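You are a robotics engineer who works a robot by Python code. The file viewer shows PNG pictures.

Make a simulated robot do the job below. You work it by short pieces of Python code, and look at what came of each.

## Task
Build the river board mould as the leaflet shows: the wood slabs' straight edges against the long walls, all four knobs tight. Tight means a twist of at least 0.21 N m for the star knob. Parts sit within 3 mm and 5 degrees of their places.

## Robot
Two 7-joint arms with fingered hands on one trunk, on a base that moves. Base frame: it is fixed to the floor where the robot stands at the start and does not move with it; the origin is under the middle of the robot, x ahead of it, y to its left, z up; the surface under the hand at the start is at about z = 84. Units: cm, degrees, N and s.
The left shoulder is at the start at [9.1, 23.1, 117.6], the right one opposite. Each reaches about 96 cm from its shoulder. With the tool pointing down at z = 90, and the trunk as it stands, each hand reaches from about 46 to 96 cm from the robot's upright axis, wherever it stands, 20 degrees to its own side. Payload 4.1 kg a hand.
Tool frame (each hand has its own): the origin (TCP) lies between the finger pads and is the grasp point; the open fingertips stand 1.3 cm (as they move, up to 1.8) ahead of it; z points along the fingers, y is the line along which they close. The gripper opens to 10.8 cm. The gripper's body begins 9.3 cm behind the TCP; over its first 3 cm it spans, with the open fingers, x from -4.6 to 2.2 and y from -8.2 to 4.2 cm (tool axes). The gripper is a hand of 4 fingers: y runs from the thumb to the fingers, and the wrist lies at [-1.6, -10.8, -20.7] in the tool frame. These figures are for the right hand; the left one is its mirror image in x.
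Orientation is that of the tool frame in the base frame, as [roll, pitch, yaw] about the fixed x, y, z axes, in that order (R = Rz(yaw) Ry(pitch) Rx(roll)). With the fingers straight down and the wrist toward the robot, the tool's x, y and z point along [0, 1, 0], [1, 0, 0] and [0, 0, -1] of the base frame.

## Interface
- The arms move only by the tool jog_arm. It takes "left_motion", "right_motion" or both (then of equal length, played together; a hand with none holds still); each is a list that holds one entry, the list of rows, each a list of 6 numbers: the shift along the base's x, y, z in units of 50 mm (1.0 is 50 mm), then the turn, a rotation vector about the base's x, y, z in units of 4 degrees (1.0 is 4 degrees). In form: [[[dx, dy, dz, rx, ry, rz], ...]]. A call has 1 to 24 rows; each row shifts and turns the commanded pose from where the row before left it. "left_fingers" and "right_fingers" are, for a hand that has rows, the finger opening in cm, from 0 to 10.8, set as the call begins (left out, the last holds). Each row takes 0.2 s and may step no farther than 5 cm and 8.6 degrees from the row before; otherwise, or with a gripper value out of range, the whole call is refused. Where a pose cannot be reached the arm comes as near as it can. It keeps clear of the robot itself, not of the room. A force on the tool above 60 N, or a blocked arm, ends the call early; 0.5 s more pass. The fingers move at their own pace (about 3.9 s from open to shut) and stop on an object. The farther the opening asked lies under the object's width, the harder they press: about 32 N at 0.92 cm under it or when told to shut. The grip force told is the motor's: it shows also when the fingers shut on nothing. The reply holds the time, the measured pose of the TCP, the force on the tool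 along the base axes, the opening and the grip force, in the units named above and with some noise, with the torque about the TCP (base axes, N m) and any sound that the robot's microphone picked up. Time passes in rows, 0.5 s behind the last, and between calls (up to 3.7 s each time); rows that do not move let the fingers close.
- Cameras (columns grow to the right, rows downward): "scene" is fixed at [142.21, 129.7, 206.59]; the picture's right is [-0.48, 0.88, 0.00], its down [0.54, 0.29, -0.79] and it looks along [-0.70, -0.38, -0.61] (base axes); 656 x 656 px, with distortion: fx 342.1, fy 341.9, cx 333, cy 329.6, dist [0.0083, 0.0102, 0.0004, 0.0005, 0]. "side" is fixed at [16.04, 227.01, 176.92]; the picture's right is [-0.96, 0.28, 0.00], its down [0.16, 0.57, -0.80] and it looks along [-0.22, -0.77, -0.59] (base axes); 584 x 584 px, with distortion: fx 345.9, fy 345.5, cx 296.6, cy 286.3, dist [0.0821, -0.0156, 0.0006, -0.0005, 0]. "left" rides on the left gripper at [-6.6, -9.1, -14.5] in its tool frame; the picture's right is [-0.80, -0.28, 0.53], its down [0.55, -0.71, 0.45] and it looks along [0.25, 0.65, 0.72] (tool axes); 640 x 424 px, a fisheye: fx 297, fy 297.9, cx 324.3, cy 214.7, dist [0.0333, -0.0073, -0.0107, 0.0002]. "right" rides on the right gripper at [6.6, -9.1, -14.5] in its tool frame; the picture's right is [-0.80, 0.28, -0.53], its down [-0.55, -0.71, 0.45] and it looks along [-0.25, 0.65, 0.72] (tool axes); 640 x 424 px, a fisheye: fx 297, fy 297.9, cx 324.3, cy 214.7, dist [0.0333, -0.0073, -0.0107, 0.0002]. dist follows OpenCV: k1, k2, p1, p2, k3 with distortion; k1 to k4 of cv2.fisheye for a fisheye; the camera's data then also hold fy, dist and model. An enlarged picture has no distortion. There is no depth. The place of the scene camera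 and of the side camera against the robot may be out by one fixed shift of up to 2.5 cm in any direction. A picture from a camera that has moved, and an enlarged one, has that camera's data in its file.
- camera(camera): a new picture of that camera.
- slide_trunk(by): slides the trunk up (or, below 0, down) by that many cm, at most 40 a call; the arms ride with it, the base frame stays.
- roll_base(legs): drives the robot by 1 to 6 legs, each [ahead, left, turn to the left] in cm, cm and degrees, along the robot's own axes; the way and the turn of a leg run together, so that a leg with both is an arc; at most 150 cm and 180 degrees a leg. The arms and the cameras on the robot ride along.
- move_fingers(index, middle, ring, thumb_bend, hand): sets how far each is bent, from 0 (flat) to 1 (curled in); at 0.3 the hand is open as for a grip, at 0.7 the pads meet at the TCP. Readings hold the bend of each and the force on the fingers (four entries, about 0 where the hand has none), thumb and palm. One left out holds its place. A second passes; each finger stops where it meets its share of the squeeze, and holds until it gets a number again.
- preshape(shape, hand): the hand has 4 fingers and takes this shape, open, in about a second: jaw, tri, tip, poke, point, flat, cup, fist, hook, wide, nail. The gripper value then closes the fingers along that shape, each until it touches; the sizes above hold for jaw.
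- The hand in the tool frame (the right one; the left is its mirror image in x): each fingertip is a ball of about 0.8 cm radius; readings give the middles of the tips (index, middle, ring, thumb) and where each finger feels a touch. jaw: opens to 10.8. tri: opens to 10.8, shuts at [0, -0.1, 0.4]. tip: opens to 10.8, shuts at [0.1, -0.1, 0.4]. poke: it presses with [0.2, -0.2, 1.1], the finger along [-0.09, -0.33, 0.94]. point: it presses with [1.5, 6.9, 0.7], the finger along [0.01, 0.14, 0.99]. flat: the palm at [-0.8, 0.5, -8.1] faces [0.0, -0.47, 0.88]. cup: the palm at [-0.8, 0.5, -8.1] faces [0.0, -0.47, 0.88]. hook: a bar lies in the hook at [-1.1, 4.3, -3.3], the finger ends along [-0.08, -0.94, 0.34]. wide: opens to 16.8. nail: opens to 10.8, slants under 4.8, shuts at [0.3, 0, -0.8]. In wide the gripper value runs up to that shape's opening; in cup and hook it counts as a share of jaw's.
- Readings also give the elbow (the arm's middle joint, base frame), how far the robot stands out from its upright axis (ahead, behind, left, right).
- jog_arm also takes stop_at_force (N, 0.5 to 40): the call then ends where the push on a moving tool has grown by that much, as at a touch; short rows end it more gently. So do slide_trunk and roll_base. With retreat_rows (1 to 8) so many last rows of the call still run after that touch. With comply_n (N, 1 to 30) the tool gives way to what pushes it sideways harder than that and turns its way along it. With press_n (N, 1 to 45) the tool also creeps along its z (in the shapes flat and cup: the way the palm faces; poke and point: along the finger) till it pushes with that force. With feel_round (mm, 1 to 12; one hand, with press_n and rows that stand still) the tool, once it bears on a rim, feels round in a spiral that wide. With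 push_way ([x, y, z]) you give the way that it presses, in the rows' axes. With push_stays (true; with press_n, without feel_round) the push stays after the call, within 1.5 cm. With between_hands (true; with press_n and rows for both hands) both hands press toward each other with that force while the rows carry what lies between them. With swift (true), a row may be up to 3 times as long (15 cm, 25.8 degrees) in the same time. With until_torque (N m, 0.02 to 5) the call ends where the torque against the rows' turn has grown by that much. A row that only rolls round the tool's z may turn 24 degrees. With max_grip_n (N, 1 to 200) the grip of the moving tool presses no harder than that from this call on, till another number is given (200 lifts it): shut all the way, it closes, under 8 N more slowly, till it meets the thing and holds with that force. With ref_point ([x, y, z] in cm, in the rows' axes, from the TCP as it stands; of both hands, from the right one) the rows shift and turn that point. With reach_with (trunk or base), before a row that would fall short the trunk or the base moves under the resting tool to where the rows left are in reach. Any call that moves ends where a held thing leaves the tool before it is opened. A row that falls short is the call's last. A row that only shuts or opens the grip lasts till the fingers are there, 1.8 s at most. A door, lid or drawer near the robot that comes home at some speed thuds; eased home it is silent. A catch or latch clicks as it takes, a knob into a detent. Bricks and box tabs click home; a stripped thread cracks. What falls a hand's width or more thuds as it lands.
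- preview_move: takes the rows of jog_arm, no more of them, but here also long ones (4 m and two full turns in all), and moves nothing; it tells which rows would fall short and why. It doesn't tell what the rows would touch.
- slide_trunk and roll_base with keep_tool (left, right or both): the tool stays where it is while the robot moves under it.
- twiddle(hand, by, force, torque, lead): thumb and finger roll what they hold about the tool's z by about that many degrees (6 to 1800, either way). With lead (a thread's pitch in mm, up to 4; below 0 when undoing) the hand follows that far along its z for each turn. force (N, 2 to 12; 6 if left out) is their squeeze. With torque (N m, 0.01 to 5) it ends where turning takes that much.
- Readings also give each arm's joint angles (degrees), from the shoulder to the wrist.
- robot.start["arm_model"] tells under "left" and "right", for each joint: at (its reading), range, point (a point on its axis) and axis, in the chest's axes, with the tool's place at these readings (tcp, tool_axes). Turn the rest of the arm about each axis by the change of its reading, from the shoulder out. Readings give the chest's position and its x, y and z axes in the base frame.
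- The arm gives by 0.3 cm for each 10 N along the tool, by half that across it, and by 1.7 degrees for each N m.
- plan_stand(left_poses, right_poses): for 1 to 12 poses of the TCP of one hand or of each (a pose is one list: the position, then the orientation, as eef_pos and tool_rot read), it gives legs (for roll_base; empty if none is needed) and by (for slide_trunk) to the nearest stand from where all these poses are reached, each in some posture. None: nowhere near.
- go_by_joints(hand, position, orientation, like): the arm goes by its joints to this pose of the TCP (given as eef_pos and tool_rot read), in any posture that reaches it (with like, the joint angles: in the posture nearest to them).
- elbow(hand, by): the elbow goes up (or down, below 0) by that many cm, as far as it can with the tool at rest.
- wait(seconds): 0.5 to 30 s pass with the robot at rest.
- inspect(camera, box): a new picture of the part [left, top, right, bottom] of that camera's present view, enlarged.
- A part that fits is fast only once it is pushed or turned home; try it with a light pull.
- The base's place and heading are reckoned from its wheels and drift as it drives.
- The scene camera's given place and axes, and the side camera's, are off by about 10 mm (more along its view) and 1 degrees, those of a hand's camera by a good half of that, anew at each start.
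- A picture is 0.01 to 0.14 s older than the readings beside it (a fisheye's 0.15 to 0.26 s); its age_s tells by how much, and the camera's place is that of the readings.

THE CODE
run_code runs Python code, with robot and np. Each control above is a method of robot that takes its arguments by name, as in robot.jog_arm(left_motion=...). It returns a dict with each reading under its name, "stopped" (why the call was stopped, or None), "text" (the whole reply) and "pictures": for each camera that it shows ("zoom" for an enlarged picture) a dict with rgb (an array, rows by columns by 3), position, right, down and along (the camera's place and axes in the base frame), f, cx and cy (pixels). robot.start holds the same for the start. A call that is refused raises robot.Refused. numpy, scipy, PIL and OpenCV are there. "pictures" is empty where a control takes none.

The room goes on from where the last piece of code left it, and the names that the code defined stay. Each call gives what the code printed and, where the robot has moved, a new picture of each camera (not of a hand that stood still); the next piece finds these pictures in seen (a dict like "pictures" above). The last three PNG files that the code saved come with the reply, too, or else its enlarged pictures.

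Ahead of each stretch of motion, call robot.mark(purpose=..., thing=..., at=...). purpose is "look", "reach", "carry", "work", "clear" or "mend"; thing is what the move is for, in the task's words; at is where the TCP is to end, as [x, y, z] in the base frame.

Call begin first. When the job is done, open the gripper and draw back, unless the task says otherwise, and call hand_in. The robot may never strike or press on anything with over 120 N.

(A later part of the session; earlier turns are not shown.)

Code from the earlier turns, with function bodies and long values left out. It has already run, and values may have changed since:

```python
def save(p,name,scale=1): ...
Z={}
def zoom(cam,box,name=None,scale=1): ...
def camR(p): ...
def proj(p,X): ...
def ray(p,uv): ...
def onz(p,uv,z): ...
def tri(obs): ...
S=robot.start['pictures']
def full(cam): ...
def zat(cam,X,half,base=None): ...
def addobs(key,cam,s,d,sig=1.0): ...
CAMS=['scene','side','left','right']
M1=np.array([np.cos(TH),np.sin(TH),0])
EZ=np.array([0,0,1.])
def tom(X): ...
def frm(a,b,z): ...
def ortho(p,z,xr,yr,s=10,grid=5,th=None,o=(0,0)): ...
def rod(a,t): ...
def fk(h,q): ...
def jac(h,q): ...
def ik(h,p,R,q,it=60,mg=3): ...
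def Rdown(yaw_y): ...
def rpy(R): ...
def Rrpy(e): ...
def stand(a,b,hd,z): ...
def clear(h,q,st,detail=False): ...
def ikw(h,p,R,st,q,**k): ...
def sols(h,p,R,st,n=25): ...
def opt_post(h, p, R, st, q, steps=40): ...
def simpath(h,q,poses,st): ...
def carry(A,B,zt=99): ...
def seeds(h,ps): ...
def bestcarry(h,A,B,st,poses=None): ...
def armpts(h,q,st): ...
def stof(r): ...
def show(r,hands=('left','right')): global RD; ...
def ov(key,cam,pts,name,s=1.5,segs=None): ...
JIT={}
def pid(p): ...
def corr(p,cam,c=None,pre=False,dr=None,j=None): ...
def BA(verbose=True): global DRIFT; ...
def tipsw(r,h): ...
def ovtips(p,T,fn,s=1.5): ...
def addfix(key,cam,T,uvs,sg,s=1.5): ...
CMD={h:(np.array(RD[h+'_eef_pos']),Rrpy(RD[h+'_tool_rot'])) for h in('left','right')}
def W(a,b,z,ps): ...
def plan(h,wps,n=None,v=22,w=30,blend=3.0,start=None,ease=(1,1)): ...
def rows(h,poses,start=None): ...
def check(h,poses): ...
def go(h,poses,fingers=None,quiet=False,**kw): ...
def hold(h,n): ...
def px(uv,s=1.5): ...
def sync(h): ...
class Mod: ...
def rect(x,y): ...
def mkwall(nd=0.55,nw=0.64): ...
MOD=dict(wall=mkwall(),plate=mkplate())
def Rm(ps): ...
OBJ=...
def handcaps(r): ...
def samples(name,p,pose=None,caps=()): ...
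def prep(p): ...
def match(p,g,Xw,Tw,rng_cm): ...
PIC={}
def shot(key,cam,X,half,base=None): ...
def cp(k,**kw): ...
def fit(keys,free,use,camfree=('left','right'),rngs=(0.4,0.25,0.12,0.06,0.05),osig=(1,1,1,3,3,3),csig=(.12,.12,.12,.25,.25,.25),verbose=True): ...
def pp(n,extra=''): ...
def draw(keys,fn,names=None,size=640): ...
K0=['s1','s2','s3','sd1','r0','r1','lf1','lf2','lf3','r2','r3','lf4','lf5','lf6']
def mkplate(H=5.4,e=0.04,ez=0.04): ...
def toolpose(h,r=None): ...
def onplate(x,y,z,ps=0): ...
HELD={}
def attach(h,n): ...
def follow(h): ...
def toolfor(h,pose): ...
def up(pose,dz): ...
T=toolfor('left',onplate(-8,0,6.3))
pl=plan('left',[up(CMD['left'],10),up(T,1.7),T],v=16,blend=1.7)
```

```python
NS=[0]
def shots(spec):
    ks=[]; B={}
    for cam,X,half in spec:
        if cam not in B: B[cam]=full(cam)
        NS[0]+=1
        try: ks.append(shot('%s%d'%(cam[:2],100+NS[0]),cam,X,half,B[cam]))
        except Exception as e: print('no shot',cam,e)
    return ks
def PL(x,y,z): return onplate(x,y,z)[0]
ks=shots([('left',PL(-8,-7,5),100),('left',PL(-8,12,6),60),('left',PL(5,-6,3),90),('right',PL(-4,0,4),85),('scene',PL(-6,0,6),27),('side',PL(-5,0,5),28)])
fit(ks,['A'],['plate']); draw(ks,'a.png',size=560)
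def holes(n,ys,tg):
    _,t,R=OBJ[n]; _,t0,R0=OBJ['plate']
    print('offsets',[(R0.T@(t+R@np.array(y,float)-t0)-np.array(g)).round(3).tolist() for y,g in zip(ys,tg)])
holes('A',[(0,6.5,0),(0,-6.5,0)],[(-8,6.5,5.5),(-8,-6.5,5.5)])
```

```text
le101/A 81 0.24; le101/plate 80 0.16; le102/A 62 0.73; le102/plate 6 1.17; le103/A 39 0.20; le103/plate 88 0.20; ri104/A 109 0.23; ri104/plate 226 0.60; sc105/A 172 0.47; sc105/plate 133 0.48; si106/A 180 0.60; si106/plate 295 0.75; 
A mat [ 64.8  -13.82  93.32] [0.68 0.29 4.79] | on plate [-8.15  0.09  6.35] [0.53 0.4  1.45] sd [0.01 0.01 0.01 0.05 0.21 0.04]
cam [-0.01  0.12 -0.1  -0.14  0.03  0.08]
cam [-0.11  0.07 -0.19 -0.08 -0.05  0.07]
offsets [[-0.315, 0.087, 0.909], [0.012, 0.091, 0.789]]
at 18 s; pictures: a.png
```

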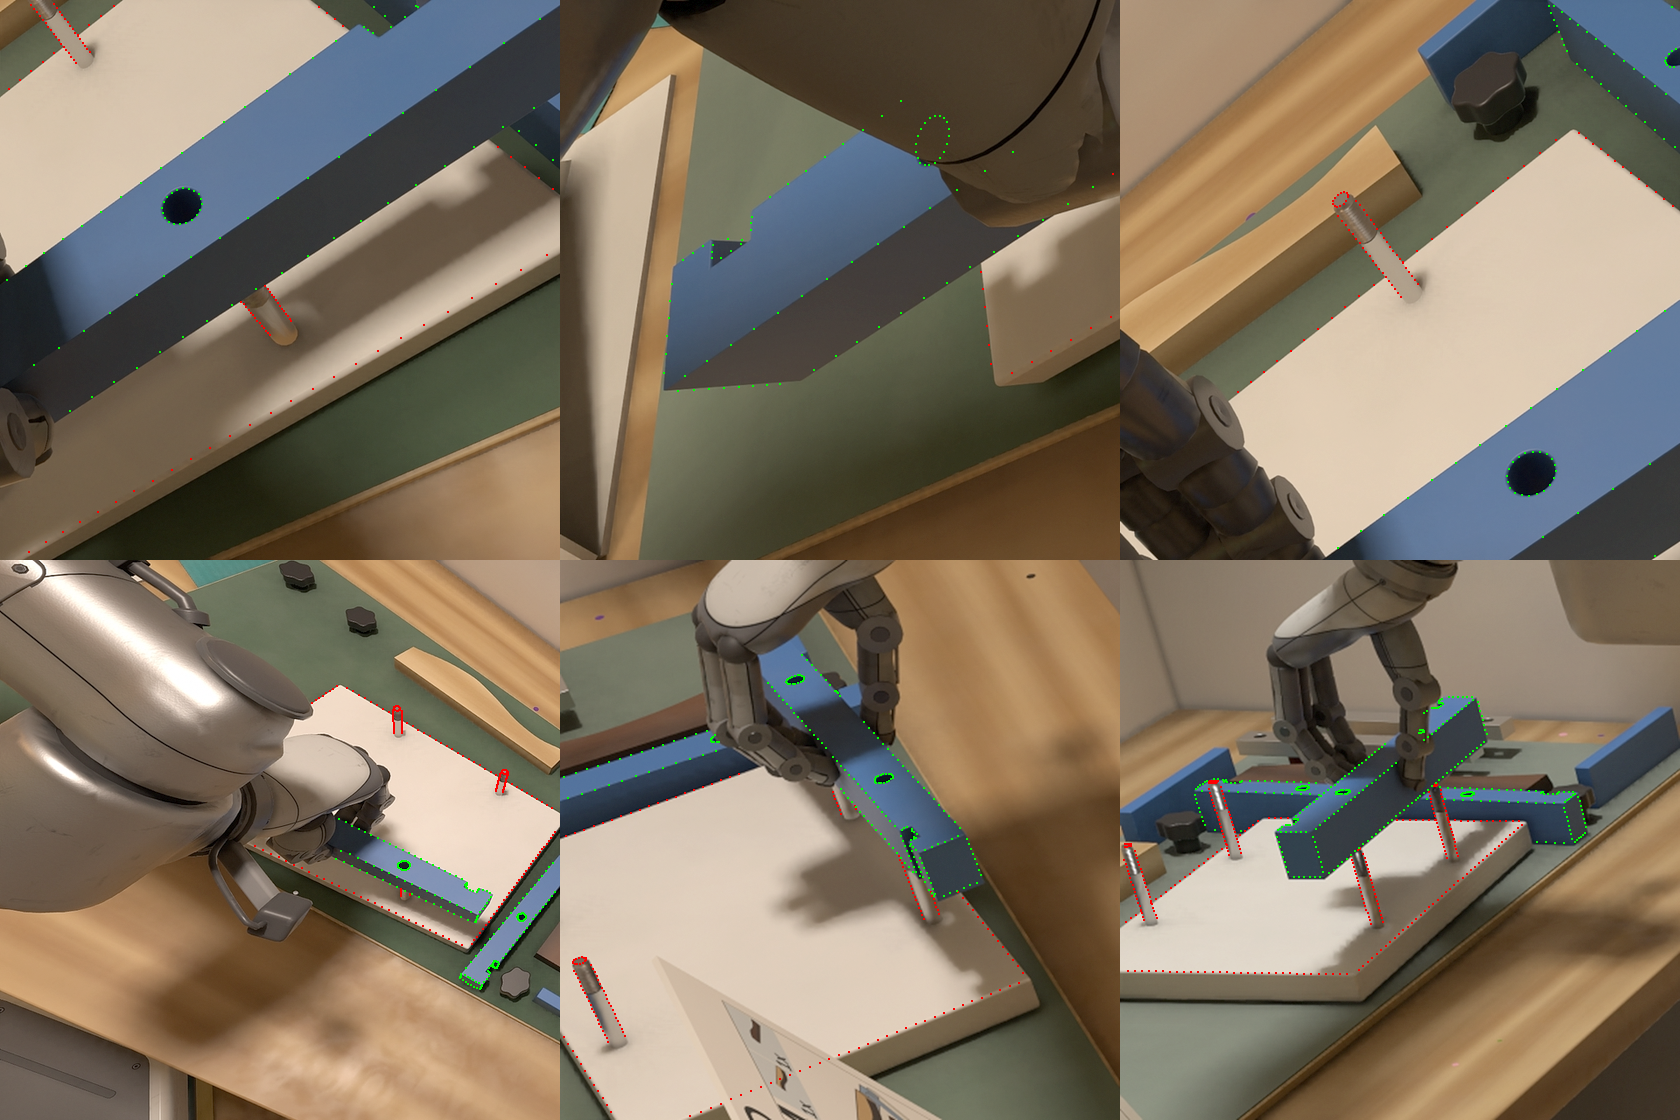

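```python
def reg(h,n): attach(h,n); sync(h)
reg('left','A')
r=go('left',plan('left',[toolfor('left',onplate(-8,0,5.75))],n=4))
follow('left')
SP=[('left',PL(-8,-7,5),100),('left',PL(-8,12,6),60),('left',PL(5,-6,3),90),('right',PL(-4,0,4),85),('scene',PL(-6,0,6),27),('side',PL(-5,0,5),28)]
ks=shots(SP); fit(ks,['A'],['plate']); holes('A',[(0,6.5,0),(0,-6.5,0)],[(-8,6.5,5.5),(-8,-6.5,5.5)])
```

```text
t 19.1 stopped None
  * left_touch : [[-0.82, 0.92, 0.41], [1.01, 0.87, 0.36], [2.71, 0.82, -0.01], [0.15, -1.48, 0.33]]
  * left joints allow a turn about the tool's z of : [70.0, 0.0]
  left mat [ 65.42 -14.65  94.87] psi 0.40 zdir [ 0.5 -0.1] F [ 0.29  0.34 -3.  ] T [-0.01 -0.03 -0.01] open 1.54 grip 25.2 [13.9, 5.7, 4.1, 0.1, 23.7, 0.0]
    tips [[-0.84, 1.47, 0.42], [0.99, 1.38, 0.41], [2.83, 1.35, 0.05], [0.1, -1.88, 0.31]] q [83.4, -10.2, -86.3, 70.0, -137.8, 83.0, -77.7] {'right': 36.0, 'back': 38.0, 'leaf': 18.2, 'head': 14.3, 'chest': 5.1, 'table': 16.7}
    cmd [ 65.2  -14.37  94.93]
le107/A 80 0.42; le107/plate 74 0.42; le108/A 57 0.48; le108/plate 10 0.09; le109/A 37 0.41; le109/plate 86 0.35; ri110/A 106 0.20; ri110/plate 220 0.38; sc111/A 174 0.57; sc111/plate 113 0.46; si112/A 180 0.35; si112/plate 280 0.70; 
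A mat [ 64.92 -13.95  92.72] [ 0.44 -0.22  2.43] | on plate [-8.04 -0.05  5.75] [ 0.28 -0.11 -0.92] sd [0.01 0.01 0.01 0.05 0.2  0.04]
cam [-0.04  0.08 -0.12 -0.18  0.02  0.13]
cam [-0.06 -0.01 -0.11 -0.36 -0.08  0.07]
offsets [[0.064, -0.052, 0.277], [-0.143, -0.05, 0.213]]
at 19 s; pictures: scene, left, side, 072_zoom.png, 074_zoom.png, 076_zoom.png
```

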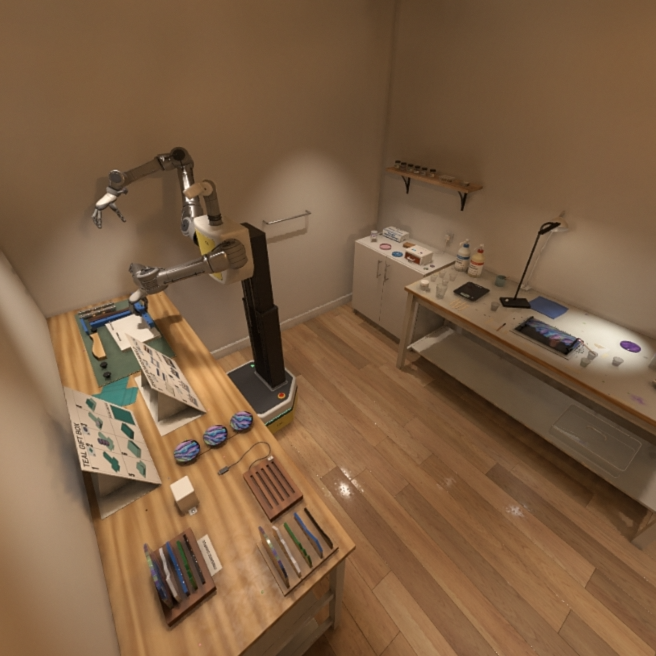

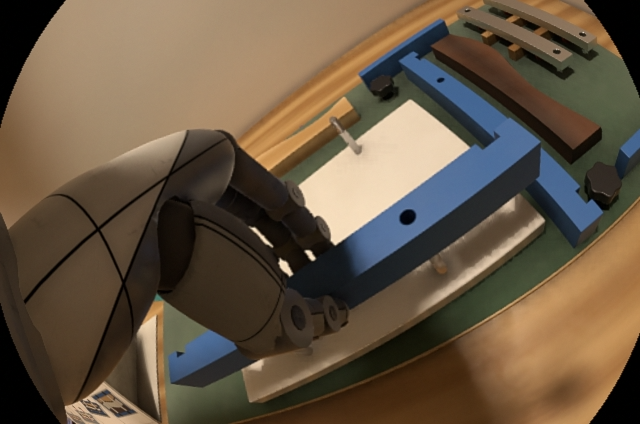

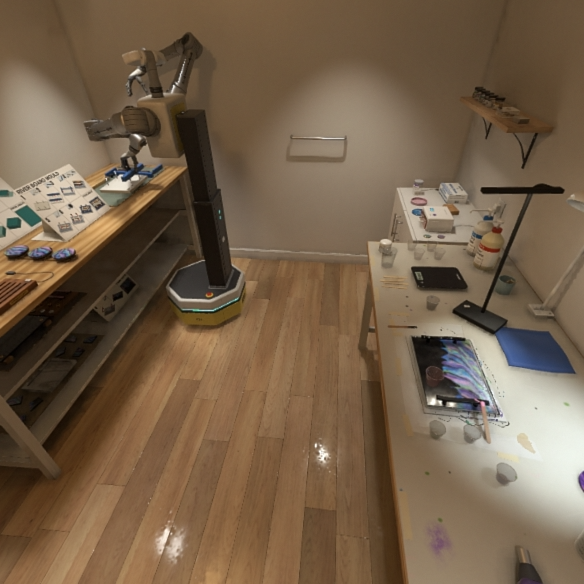

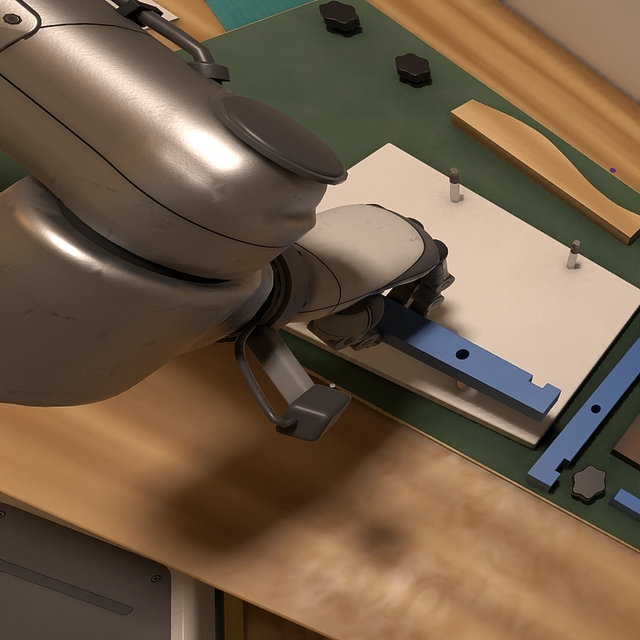

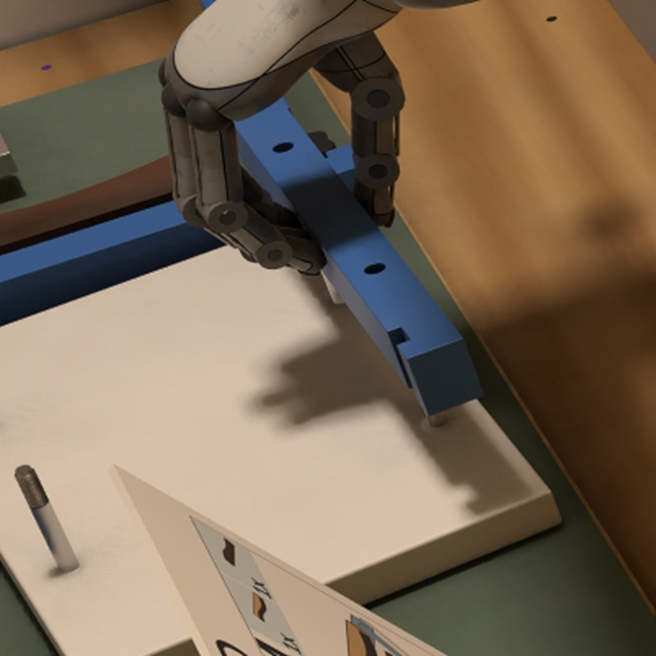

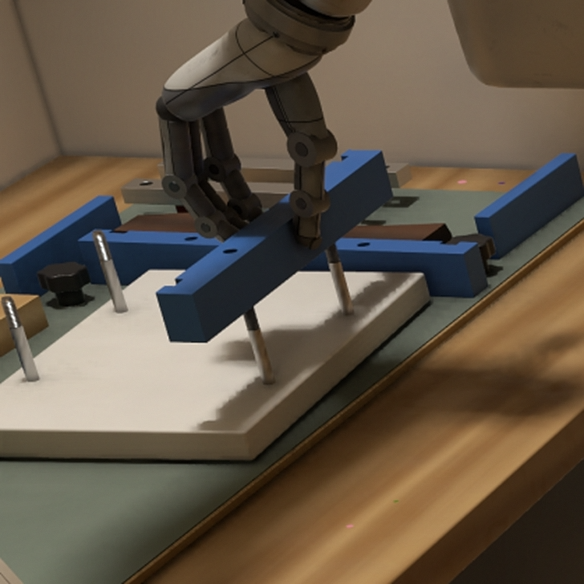

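```python
reg('left','A')
pl=plan('left',[toolfor('left',onplate(-8,0,5.6,-0.35))],n=2,ease=(0,0))
pl+=plan('left',[toolfor('left',onplate(-8,0,4.9,-0.35))],n=4,start=pl[-1],ease=(0,0))
pl+=plan('left',[toolfor('left',onplate(-8,0,-0.1,-0.35))],n=12,start=pl[-1],ease=(0,1))
r=go('left',pl,stop_at_force=6)
follow('left')
ks=shots(SP); fit(ks,['A','plate'],[]); holes('A',[(0,6.5,0),(0,-6.5,0)],[(-8,6.5,0),(-8,-6.5,0)]); draw(ks,'a.png',size=500)
```

```text
t 21.6 stopped stopped in row 10 (left hand): the force on the tool changed by as much as was asked; the commanded pose now lies on the row's line, as far along as the tool got
  * left_touch : [[-0.76, 0.89, 0.4], [0.97, 0.83, 0.36], [2.66, 0.77, 0.07], [0.12, -1.55, 0.25]]
  * left joints allow a turn about the tool's z of : [70.0, 0.0]
  * stopped in row 10 (left hand) : the force on the tool changed by as much as was asked; the commanded pose now lies on the row's line, as far along as the tool got
  left mat [ 65.44 -14.46  92.96] psi 1.30 zdir [ 0.11 -0.5 ] F [-1.39 -0.04 -1.3 ] T [-0.02 -0.01  0.04] open 1.51 grip 24.7 [13.5, 5.5, 3.6, 0.0, 24.1, 0.0]
    tips [[-0.84, 1.47, 0.42], [0.99, 1.38, 0.41], [2.92, 1.24, -0.04], [0.14, -2.09, 0.25]] q [80.9, -11.0, -86.9, 67.9, -139.4, 81.9, -77.7] {'right': 35.9, 'back': 38.0, 'leaf': 17.7, 'head': 15.0, 'chest': 4.8, 'table': 14.8}
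    cmd [ 65.44 -14.46  92.96]
le113/A 84 0.34; le113/plate 54 0.25; le114/A 57 0.52; le114/plate 7 2.86; le115/A 31 0.38; le115/plate 85 0.41; ri116/A 105 0.18; ri116/plate 214 0.45; sc117/A 172 0.50; sc117/plate 114 0.52; si118/A 187 0.46; si118/plate 251 0.48; 
A mat [ 64.92 -13.84  90.83] [0.21 0.55 3.29] | on plate [-8.02 -0.01  3.88] [0.19 0.76 0.03] sd [0.01 0.02 0.01 0.05 0.22 0.05]
plate mat [ 72.94 -13.37  86.97] [ 0.02 -0.21  3.25] | on plate [0. 0. 0.] [0. 0. 0.] sd [0.01 0.02 0.02 0.1  0.16 0.06]
cam [-0.02  0.07 -0.1  -0.18 -0.01  0.11]
cam [-0.01  0.06 -0.15 -0.22  0.04  0.2 ]
offsets [[-0.028, -0.014, 3.905], [-0.022, -0.014, 3.863]]
at 22 s; pictures: scene, left, side, a.png
```

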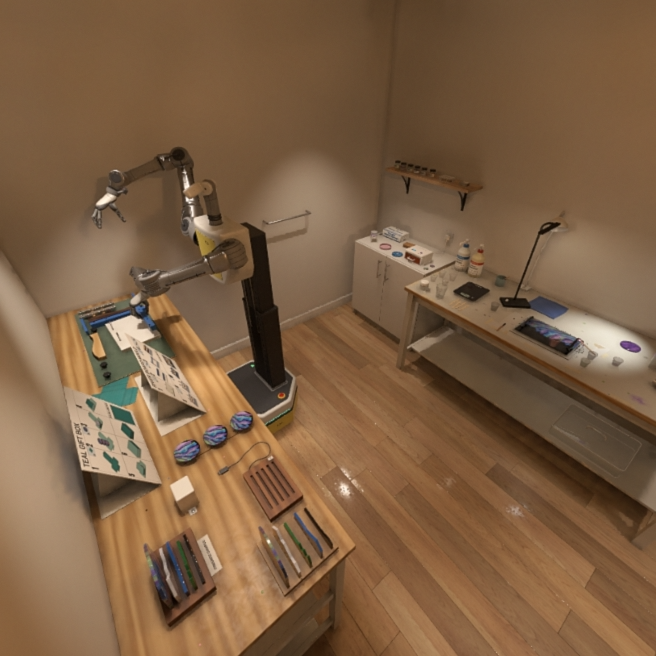

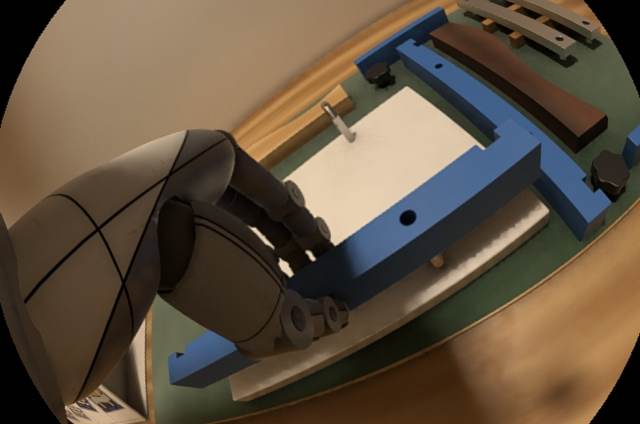

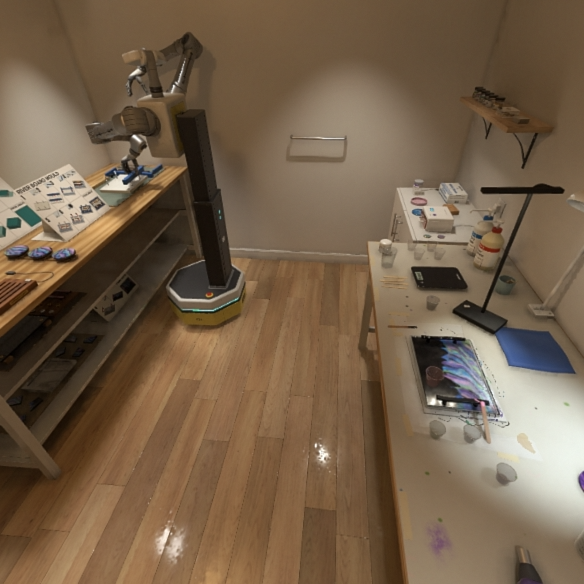

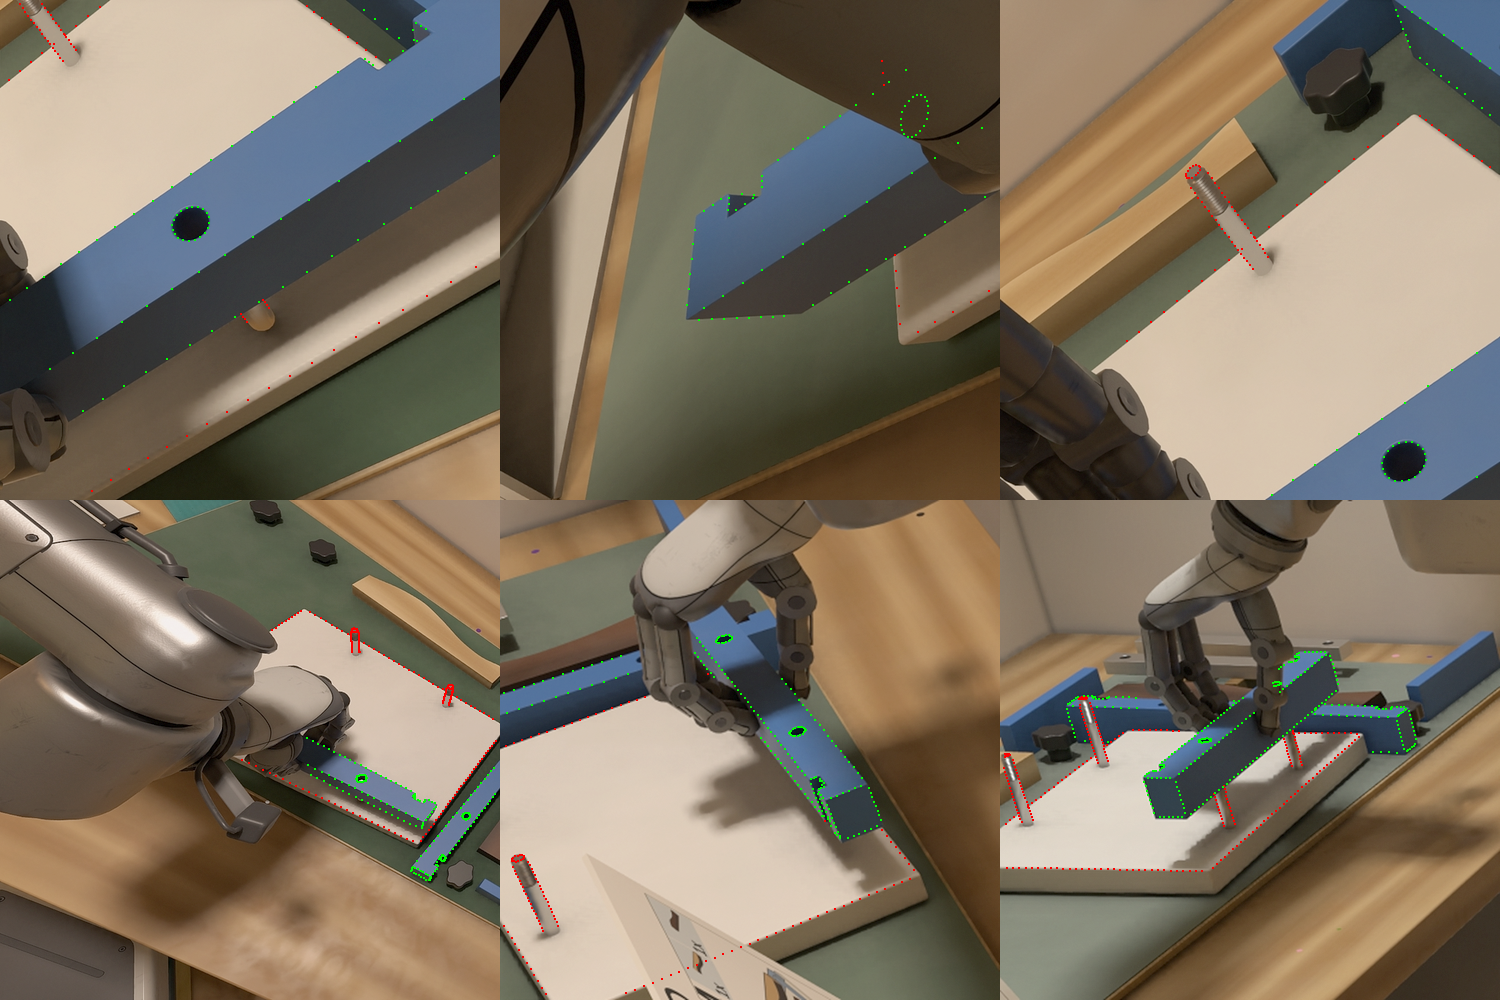

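```python
reg('left','A')
r=go('left',plan('left',[toolfor('left',onplate(-8.04,0,-0.12))],n=11),stop_at_force=12)
follow('left')
SP=[('left',PL(-8,-7,2),100),('left',PL(5,-6,3),90),('right',PL(-4,0,2),85),('scene',PL(-6,0,3),27),('side',PL(-5,0,3),28)]
ks=shots(SP); fit(ks,['A','plate'],[]); holes('A',[(0,6.5,0),(0,-6.5,0)],[(-8,6.5,0),(-8,-6.5,0)]); draw(ks[-2:],'a.png',size=600)
```

```text
t 22.9 stopped stopped in row 4 (left hand): the force on the tool changed by as much as was asked; the commanded pose now lies on the row's line, as far along as the tool got
  * left_touch : [[-0.73, 0.93, 0.35], [0.98, 0.78, 0.51], [2.66, 0.81, -0.05], [0.03, -1.48, 0.32]]
  * left joints allow a turn about the tool's z of : [70.0, 0.0]
  * stopped in row 4 (left hand) : the force on the tool changed by as much as was asked; the commanded pose now lies on the row's line, as far along as the tool got
  left mat [ 65.34 -14.39  92.8 ] psi 1.30 zdir [ 0.11 -0.5 ] F [-1.21  0.04 -3.2 ] T [-0.01  0.02  0.06] open 1.51 grip 24.6 [13.1, 5.4, 3.6, 0.0, 24.1, 0.0]
    tips [[-0.84, 1.47, 0.42], [0.99, 1.38, 0.41], [2.92, 1.24, -0.04], [0.14, -2.09, 0.25]] q [80.9, -11.1, -87.2, 67.5, -139.3, 81.6, -77.6] {'right': 35.9, 'back': 38.0, 'leaf': 17.8, 'head': 15.0, 'chest': 4.8, 'table': 14.6}
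    cmd [ 65.34 -14.39  92.8 ]
le119/A 80 0.25; le119/plate 39 0.15; le120/A 30 0.31; le120/plate 47 0.27; ri121/A 109 0.19; ri121/plate 212 0.23; sc122/A 174 0.47; sc122/plate 97 0.47; si123/A 185 0.47; si123/plate 237 0.44; 
A mat [ 64.89 -13.86  90.61] [0.24 1.23 3.28] | on plate [-8.06 -0.05  3.68] [0.34 1.43 0.07] sd [0.01 0.02 0.01 0.06 0.24 0.05]
plate mat [ 72.95 -13.36  86.96] [-0.09 -0.2   3.21] | on plate [0. 0. 0.] [0. 0. 0.] sd [0.01 0.02 0.03 0.12 0.16 0.06]
cam [-0.04 -0.   -0.02 -0.08 -0.04  0.03]
cam [-0.05  0.15 -0.14  0.06  0.17 -0.09]
offsets [[-0.064, -0.054, 3.723], [-0.05, -0.054, 3.646]]
at 23 s; pictures: scene, side, a.png
```

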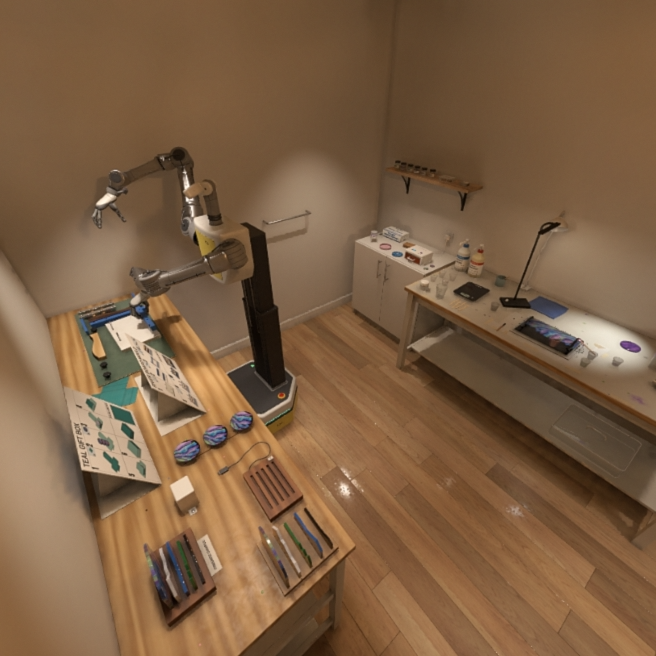

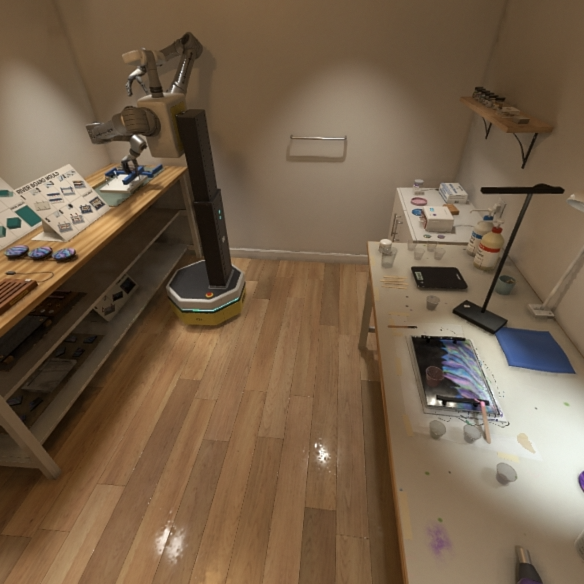

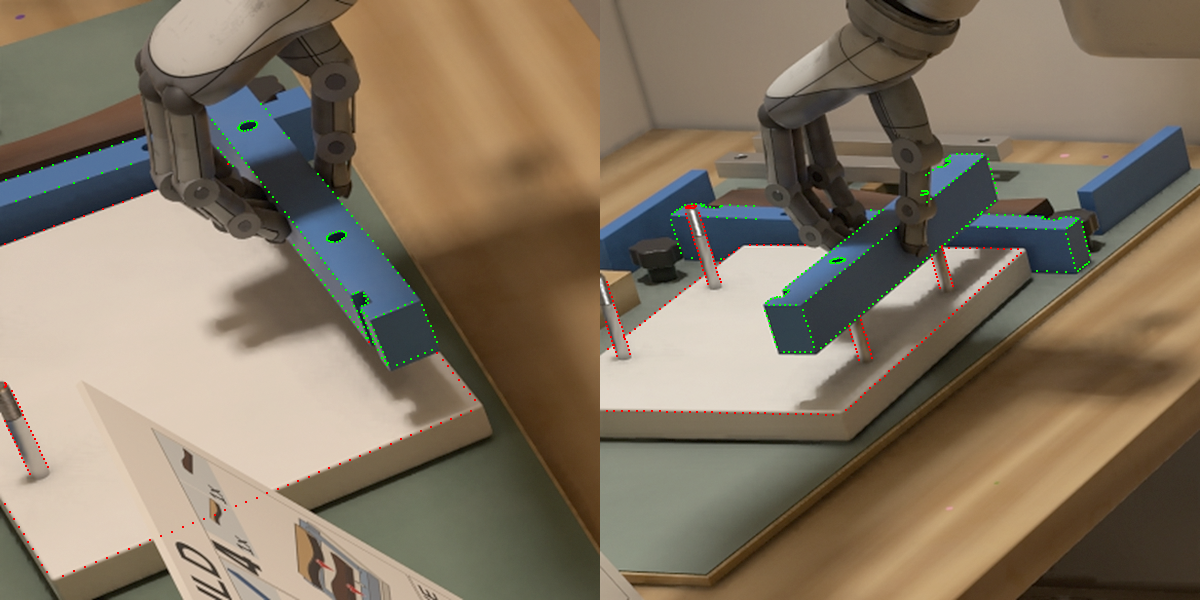

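```python
ks2=shots([('right',PL(-8,-6.5,5),14),('left',PL(-8,-6.5,4.5),48),('side',PL(-8,6.5,3),11),('side',PL(-8,-6.5,3),11),('scene',PL(-8,10,4),12),('left',PL(-8,10,3),70)])
fit(ks+ks2,['A','plate'],[],camfree=CAMS,rngs=(0.08,0.05,0.04)); holes('A',[(0,6.5,0),(0,-6.5,0)],[(-8,6.5,0),(-8,-6.5,0)]); draw(ks2,'a.png',size=600)
p=cp('lf6'); 
for z in(3.3,3.4,3.5,3.6,3.7,3.8):
    c=PL(8,6.5,z); d=p['position']-c; d[2]=0; d/=np.linalg.norm(d); print(z,(proj(p,c+0.4*d)+.5)*1.5-.5)
print(RD['text'])
```

```text
le119/A 80 0.23; le119/plate 40 0.25; le120/A 30 0.19; le120/plate 47 0.27; ri121/A 110 0.21; ri121/plate 213 0.29; sc122/A 174 0.53; sc122/plate 92 0.72; si123/A 184 0.47; si123/plate 236 0.43; ri124/A 76 0.54; ri124/plate 0 0.00; le125/A 43 0.50; le125/plate 7 0.09; si126/A 157 0.39; si126/plate 116 0.49; si127/A 131 0.28; si127/plate 83 0.58; sc128/A 148 0.49; sc128/plate 23 0.36; le129/A 50 0.51; le129/plate 18 0.71; 
A mat [ 65.13 -13.83  90.59] [0.31 0.94 3.32] | on plate [-8.02 -0.04  3.66] [0.39 1.4  0.01] sd [0.11 0.1  0.1  0.06 0.16 0.05]
plate mat [ 73.17 -13.33  87.  ] [-0.07 -0.46  3.31] | on plate [0. 0. 0.] [0. 0. 0.] sd [0.11 0.1  0.1  0.1  0.16 0.06]
cam [ 0.02 -0.04  0.05 -0.02 -0.06  0.04]
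cam [-0.07 -0.09 -0.04  0.06  0.07  0.03]
cam [-0.08  0.08 -0.02  0.29 -0.02 -0.23]
cam [-0.13 -0.01  0.1   0.01 -0.03 -0.04]
offsets [[-0.023, -0.037, 3.702], [-0.024, -0.037, 3.614]]
3.3 [[486.84 814.46]]
3.4 [[487.4  812.62]]
3.5 [[487.98 810.75]]
3.6 [[488.56 808.85]]
3.7 [[489.16 806.94]]
3.8 [[489.76 804.99]]
t: 22.9
left_eef_pos: [54.73, -38.49, 92.8]
left_tool_rot: [179.9, 0.5, 68.6]
left_contact_force: [-1.1, 0.5, -3.2]
left_wrist_torque: [0.0, 0.02, 0.06]
left_opening: 1.51
left_grasp_force: 24.6
left_shape: jaw
left_bend: [0.66, 0.66, 0.66, 0.6]
left_finger forces: [13.1, 5.4, 3.6, 0.0, 24.1, 0.0]
left_fingertips: [[-0.84, 1.47, 0.42], [0.99, 1.38, 0.41], [2.92, 1.24, -0.04], [0.14, -2.09, 0.25]]
left_touch: [[-0.73, 0.93, 0.35], [0.98, 0.78, 0.51], [2.66, 0.81, -0.05], [0.03, -1.48, 0.32]]
left_joint angles: [80.9, -11.1, -87.2, 67.5, -139.3, 81.6, -77.6]
left_elbow: [60.77, -5.64, 125.86]
right_eef_pos: [39.94, -60.39, 136.49]
right_tool_rot: [-179.9, -0.1, 69.3]
right_contact_force: [-0.9, 0.3, 0.1]
right_wrist_torque: [-0.03, -0.03, 0.0]
right_opening: 10.8
right_grasp_force: 0.1
right_shape: jaw
right_bend: [0.3, 0.3, 0.3, 0.3]
right_finger forces: [0.0, 0.1, 0.1, 0.1, 0.1, 0.0]
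right_fingertips: [[0.95, 6.14, 0.33], [-1.01, 6.22, 0.36], [-2.78, 6.25, -0.03], [-0.7, -6.08, 0.17]]
right_joint angles: [32.6, 147.1, -54.6, 110.8, -25.3, 38.1, 148.5]
right_elbow: [1.63, -39.21, 163.91]
left joints allow a turn about the tool's z of: [70.0, 0.0]
trunk travel left (down, up): [-85.8, 8.2]
robot x, y, heading: [20.34, 4.42, -20.6]
stands out: [52.8, 28.9, 32.1, 66.6]
chest position: [20.68, 3.74, 134.95]
chest axes: [[0.9354, -0.3536, -0.0022], [0.3536, 0.9354, 0.0029], [0.001, -0.0035, 1.0]]
stopped in row 4 (left hand): the force on the tool changed by as much as was asked; the commanded pose now lies on the row's line, as far along as the tool got
at 23 s; pictures: a.png
```

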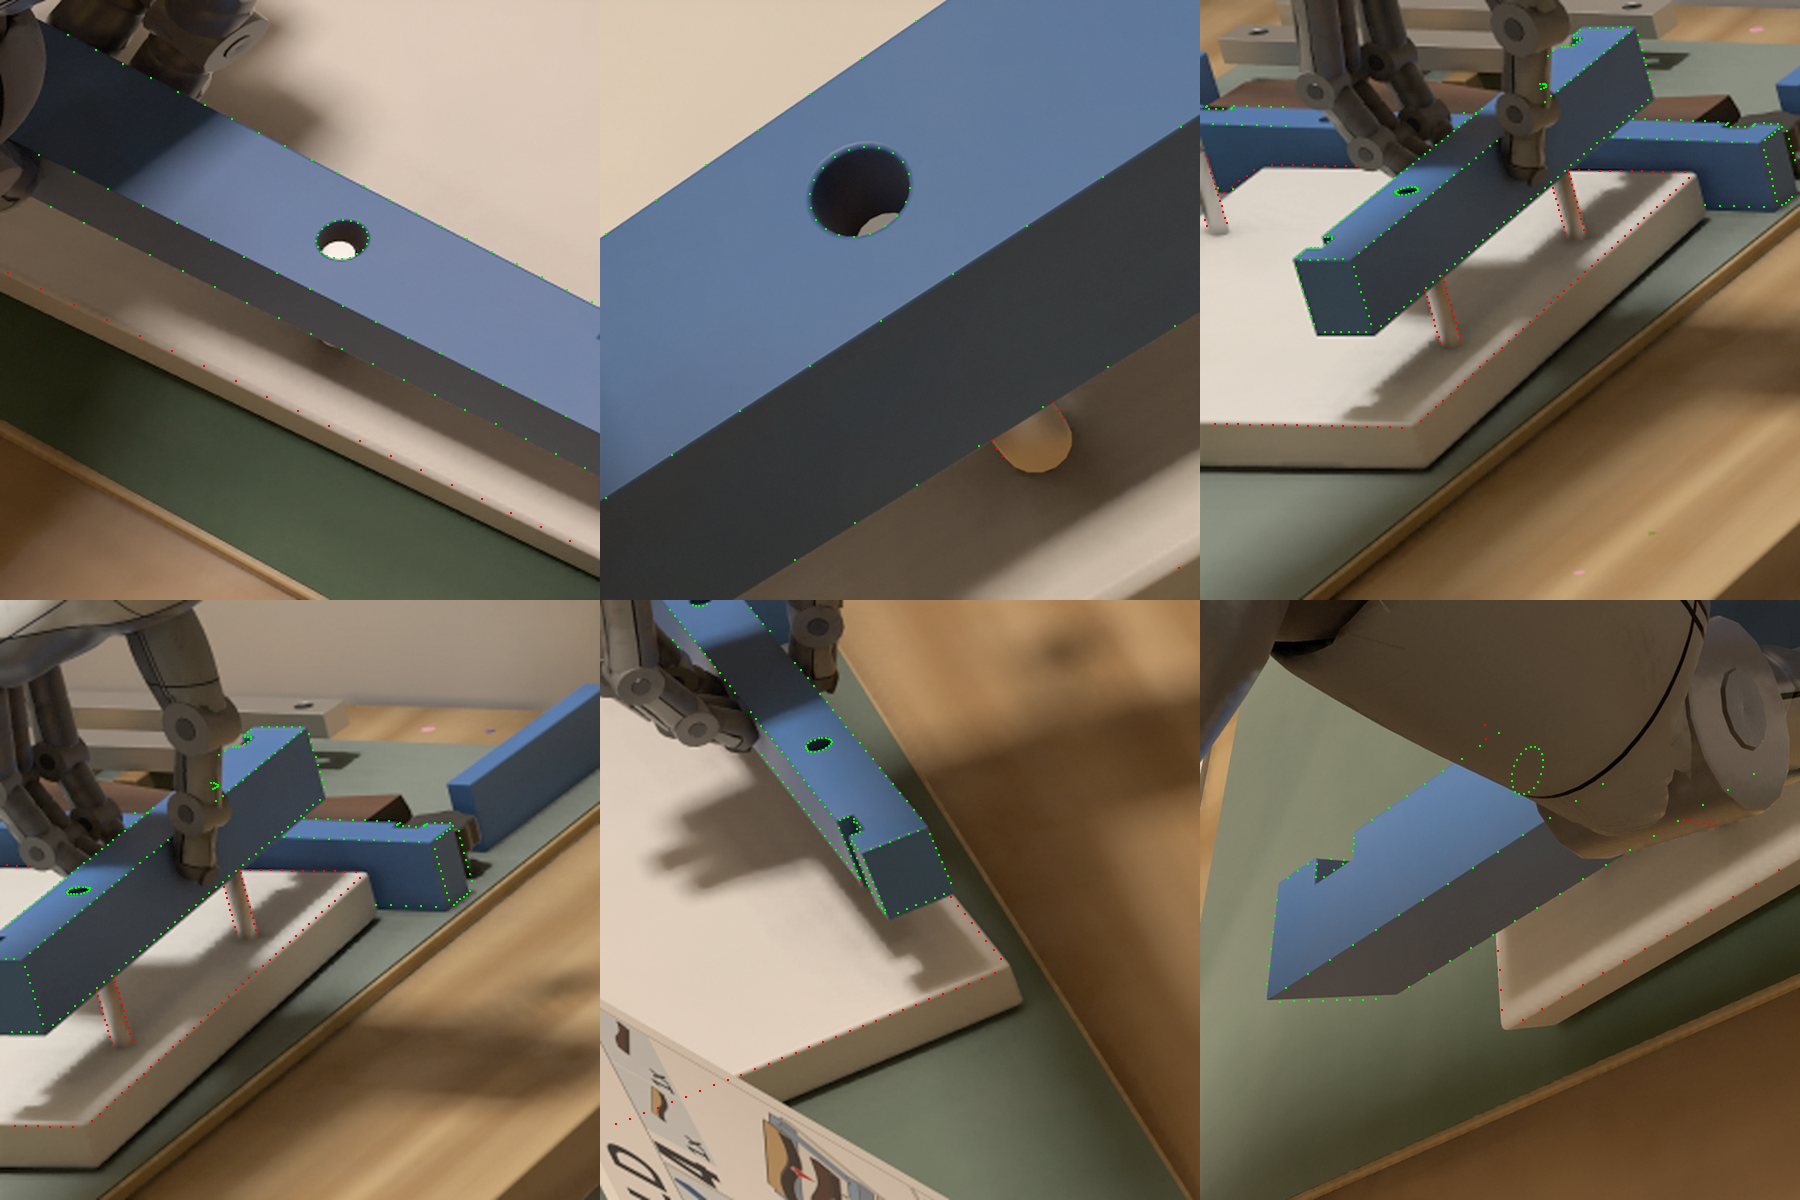

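```python
_,t0,R0=OBJ['plate']; rel=(R0.T@(OBJ['A'][1]-t0),R0.T@OBJ['A'][2])
OBJ['A']=['wall',frm(86.75,4.17,85.0),Rm(-0.15)]; OBJ['plate']=['plate',frm(72.96,-13.41,86.99),Rm(3.34)]
for c in('scene','side'): JIT[pid(S[c])]=np.zeros(6)
fit(K0,['plate','A','B'],[],camfree=CAMS,rngs=(0.12,0.08,0.05,0.05),verbose=False,osig=(1,1,1,.05,.05,3)); pp('plate')
_,t0,R0=OBJ['plate']; OBJ['A']=['wall',t0+R0@rel[0],R0@rel[1]]
reg('left','A')
pl=plan('left',[toolfor('left',onplate(-8.03,0,3.66))],n=3,ease=(0,0)); pl+=[pl[-1]]*11
r=go('left',pl,press_n=8)
follow('left')
PS=dict(plate=(.3,.3,.01,.02,.02,1))
def fitp(ks,names,**k): fit(ks,list(names)+['plate'],k.pop('use',[]),osig={**{n:(1,1,1,3,3,3) for n in names},**PS},**k)
ks=shots(SP); fitp(ks,['A']); holes('A',[(0,6.5,0),(0,-6.5,0)],[(-8,6.5,0),(-8,-6.5,0)]); draw(ks[-2:],'a.png',size=600)
```

```text
plate mat [ 72.93 -13.47  86.99] [ 0.03 -0.03  3.34] | on plate [0. 0. 0.] [0. 0. 0.] 
t 26.2 stopped None
  * left_mean force : [-3.18, 1.6, -1.23]
  * left_touch : [[-0.8, 0.96, 0.43], [0.98, 0.75, 0.47], [2.78, 0.81, 0.14], [0.1, -1.66, 0.3]]
  * right_mean force : [-0.03, 0.09, -0.05]
  * left joints allow a turn about the tool's z of : [70.0, 0.0]
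  left mat [ 65.38 -14.42  90.1 ] psi 1.42 zdir [ 1.71 -0.56] F [-4.19  0.42 -0.9 ] T [0.01 0.12 0.03] open 1.51 grip 24.9 [12.4, 4.9, 3.8, 0.0, 25.1, 0.0]
    tips [[-0.83, 1.29, 0.47], [0.99, 1.38, 0.41], [2.63, 1.3, 0.11], [0.14, -2.09, 0.25]] q [79.0, -12.8, -90.0, 65.1, -141.9, 79.8, -75.8] {'right': 35.9, 'back': 38.1, 'leaf': 17.8, 'head': 15.4, 'chest': 4.3, 'table': 11.7}
    cmd [ 65.38 -14.42  90.1 ]
le130/A 76 0.35; le130/plate 60 0.29; le131/A 7 0.52; le131/plate 102 0.38; ri132/A 95 0.21; ri132/plate 235 0.26; sc133/A 163 0.41; sc133/plate 105 0.67; si134/A 146 0.31; si134/plate 214 0.46; 
A mat [ 64.91 -13.84  88.04] [-0.03  0.82  3.28] | on plate [-8.06 -0.    1.04] [-0.06  0.85  0.16] sd [0.01 0.02 0.01 0.06 0.24 0.04]
plate mat [ 72.96 -13.4   86.99] [ 0.03 -0.03  3.13] | on plate [0. 0. 0.] [0. 0. 0.] sd [0.01 0.02 0.01 0.02 0.02 0.05]
cam [-0.02  0.03 -0.09 -0.16 -0.08  0.11]
cam [ 0.09  0.04 -0.06  0.12  0.16  0.11]
offsets [[-0.074, -0.001, 1.038], [-0.039, -0.001, 1.051]]
at 26 s; pictures: scene, left, side, a.png
```

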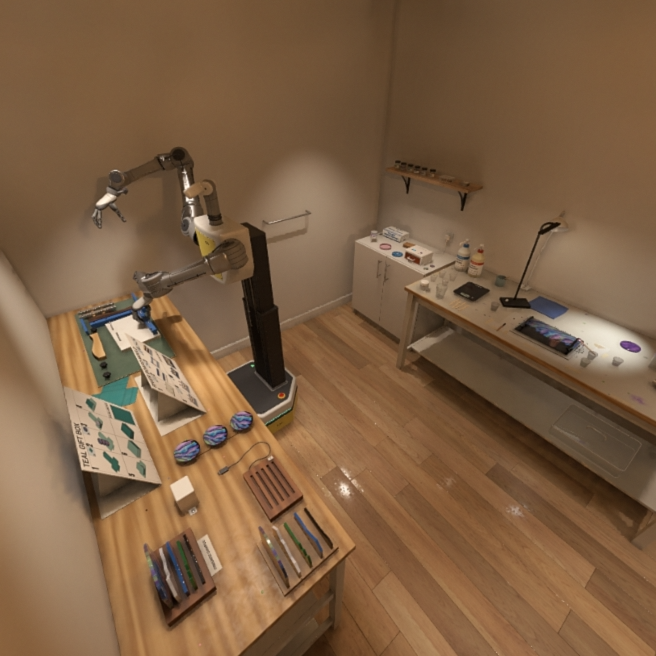

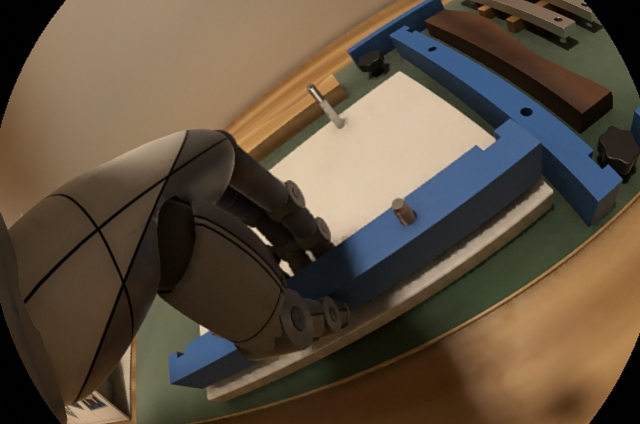

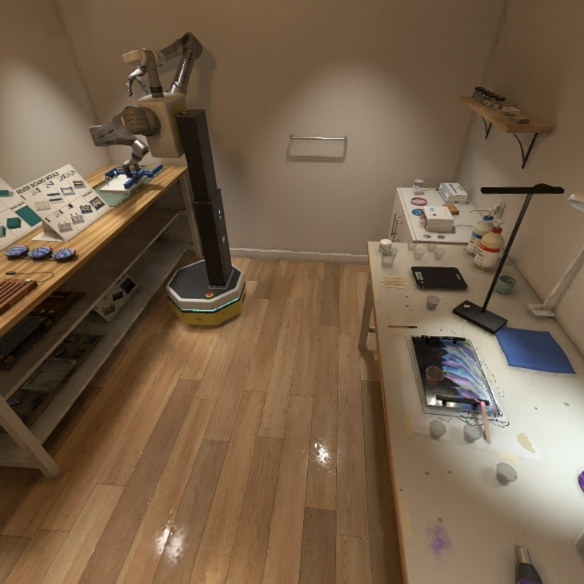

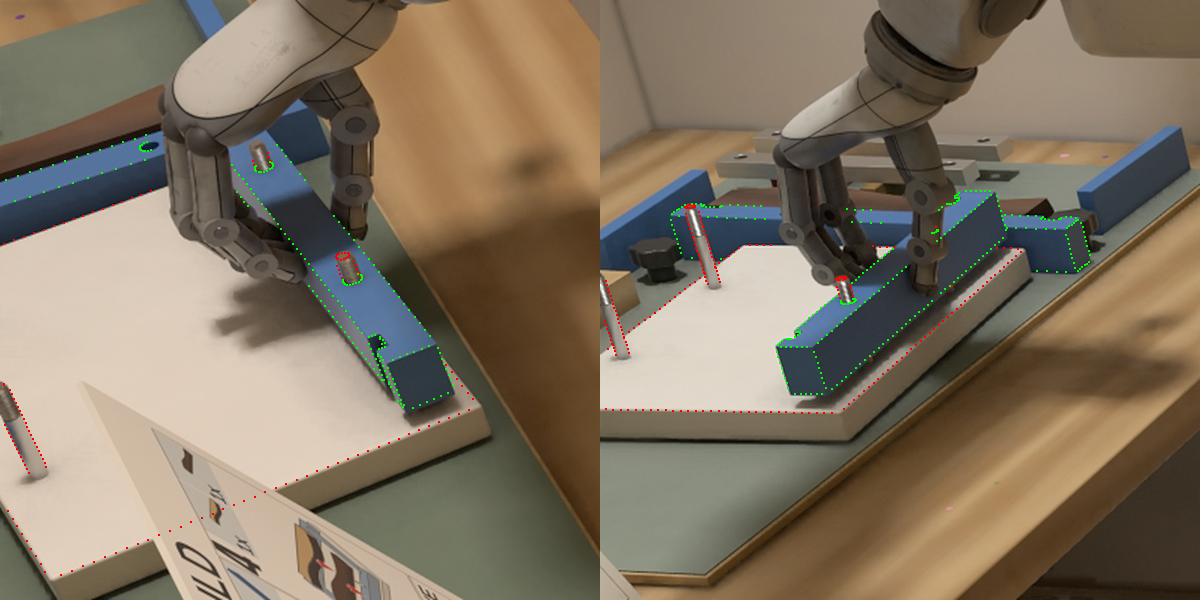

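```python
sync('left'); p,R=CMD['left']
pl=plan('left',[(p-0.12*M1-0.6*EZ,R)],n=3,ease=(0,0)); pl+=[pl[-1]]*4
r=go('left',pl,press_n=6)
follow('left')
ks=shots(SP); fitp(ks,['A']); holes('A',[(0,6.5,0),(0,-6.5,0)],[(-8,6.5,0),(-8,-6.5,0)]); draw(ks[-2:],'a.png',size=600)
```

```text
t 28.1 stopped None
  * left_mean force : [0.44, 0.08, 1.67]
  * left_touch : [[-0.78, 0.88, 0.36], [0.99, 0.75, 0.33], [2.68, 0.79, 0.08], [0.09, -1.5, 0.32]]
  * right_mean force : [-0.15, 0.15, -0.32]
  * left joints allow a turn about the tool's z of : [70.0, 0.0]
  left mat [ 65.25 -14.52  89.36] psi 1.21 zdir [ 1.91 -0.36] F [1.54 0.21 4.6 ] T [ 0.02  0.04 -0.01] open 1.58 grip 25.2 [14.2, 6.0, 5.2, 0.1, 24.3, 0.0]
    tips [[-0.86, 1.45, 0.39], [0.99, 1.38, 0.41], [2.63, 1.3, 0.11], [0.14, -2.09, 0.25]] q [78.4, -13.4, -90.8, 64.1, -142.5, 79.1, -75.6] {'right': 35.9, 'back': 38.1, 'leaf': 17.9, 'head': 15.6, 'chest': 4.2, 'table': 10.8}
    cmd [ 65.25 -14.52  89.36]
le135/A 77 0.41; le135/plate 61 0.35; le136/A 3 0.44; le136/plate 94 0.29; ri137/A 103 0.14; ri137/plate 243 0.25; sc138/A 175 0.48; sc138/plate 110 0.83; si139/A 175 0.37; si139/plate 219 0.49; 
A mat [ 64.92 -13.85  87.22] [0.19 0.66 3.27] | on plate [-8.04 -0.    0.23] [0.16 0.68 0.11] sd [0.01 0.02 0.01 0.06 0.24 0.05]
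plate mat [ 72.95 -13.4   86.99] [ 0.03 -0.03  3.16] | on plate [0. 0. 0.] [0. 0. 0.] sd [0.01 0.02 0.01 0.02 0.02 0.05]
cam [-0.01  0.03 -0.09 -0.13 -0.08  0.08]
cam [-0.11  0.16 -0.09  0.12  0.1   0.14]
offsets [[-0.056, -0.002, 0.249], [-0.031, -0.002, 0.214]]
at 28 s; pictures: scene, left, side, a.png
```

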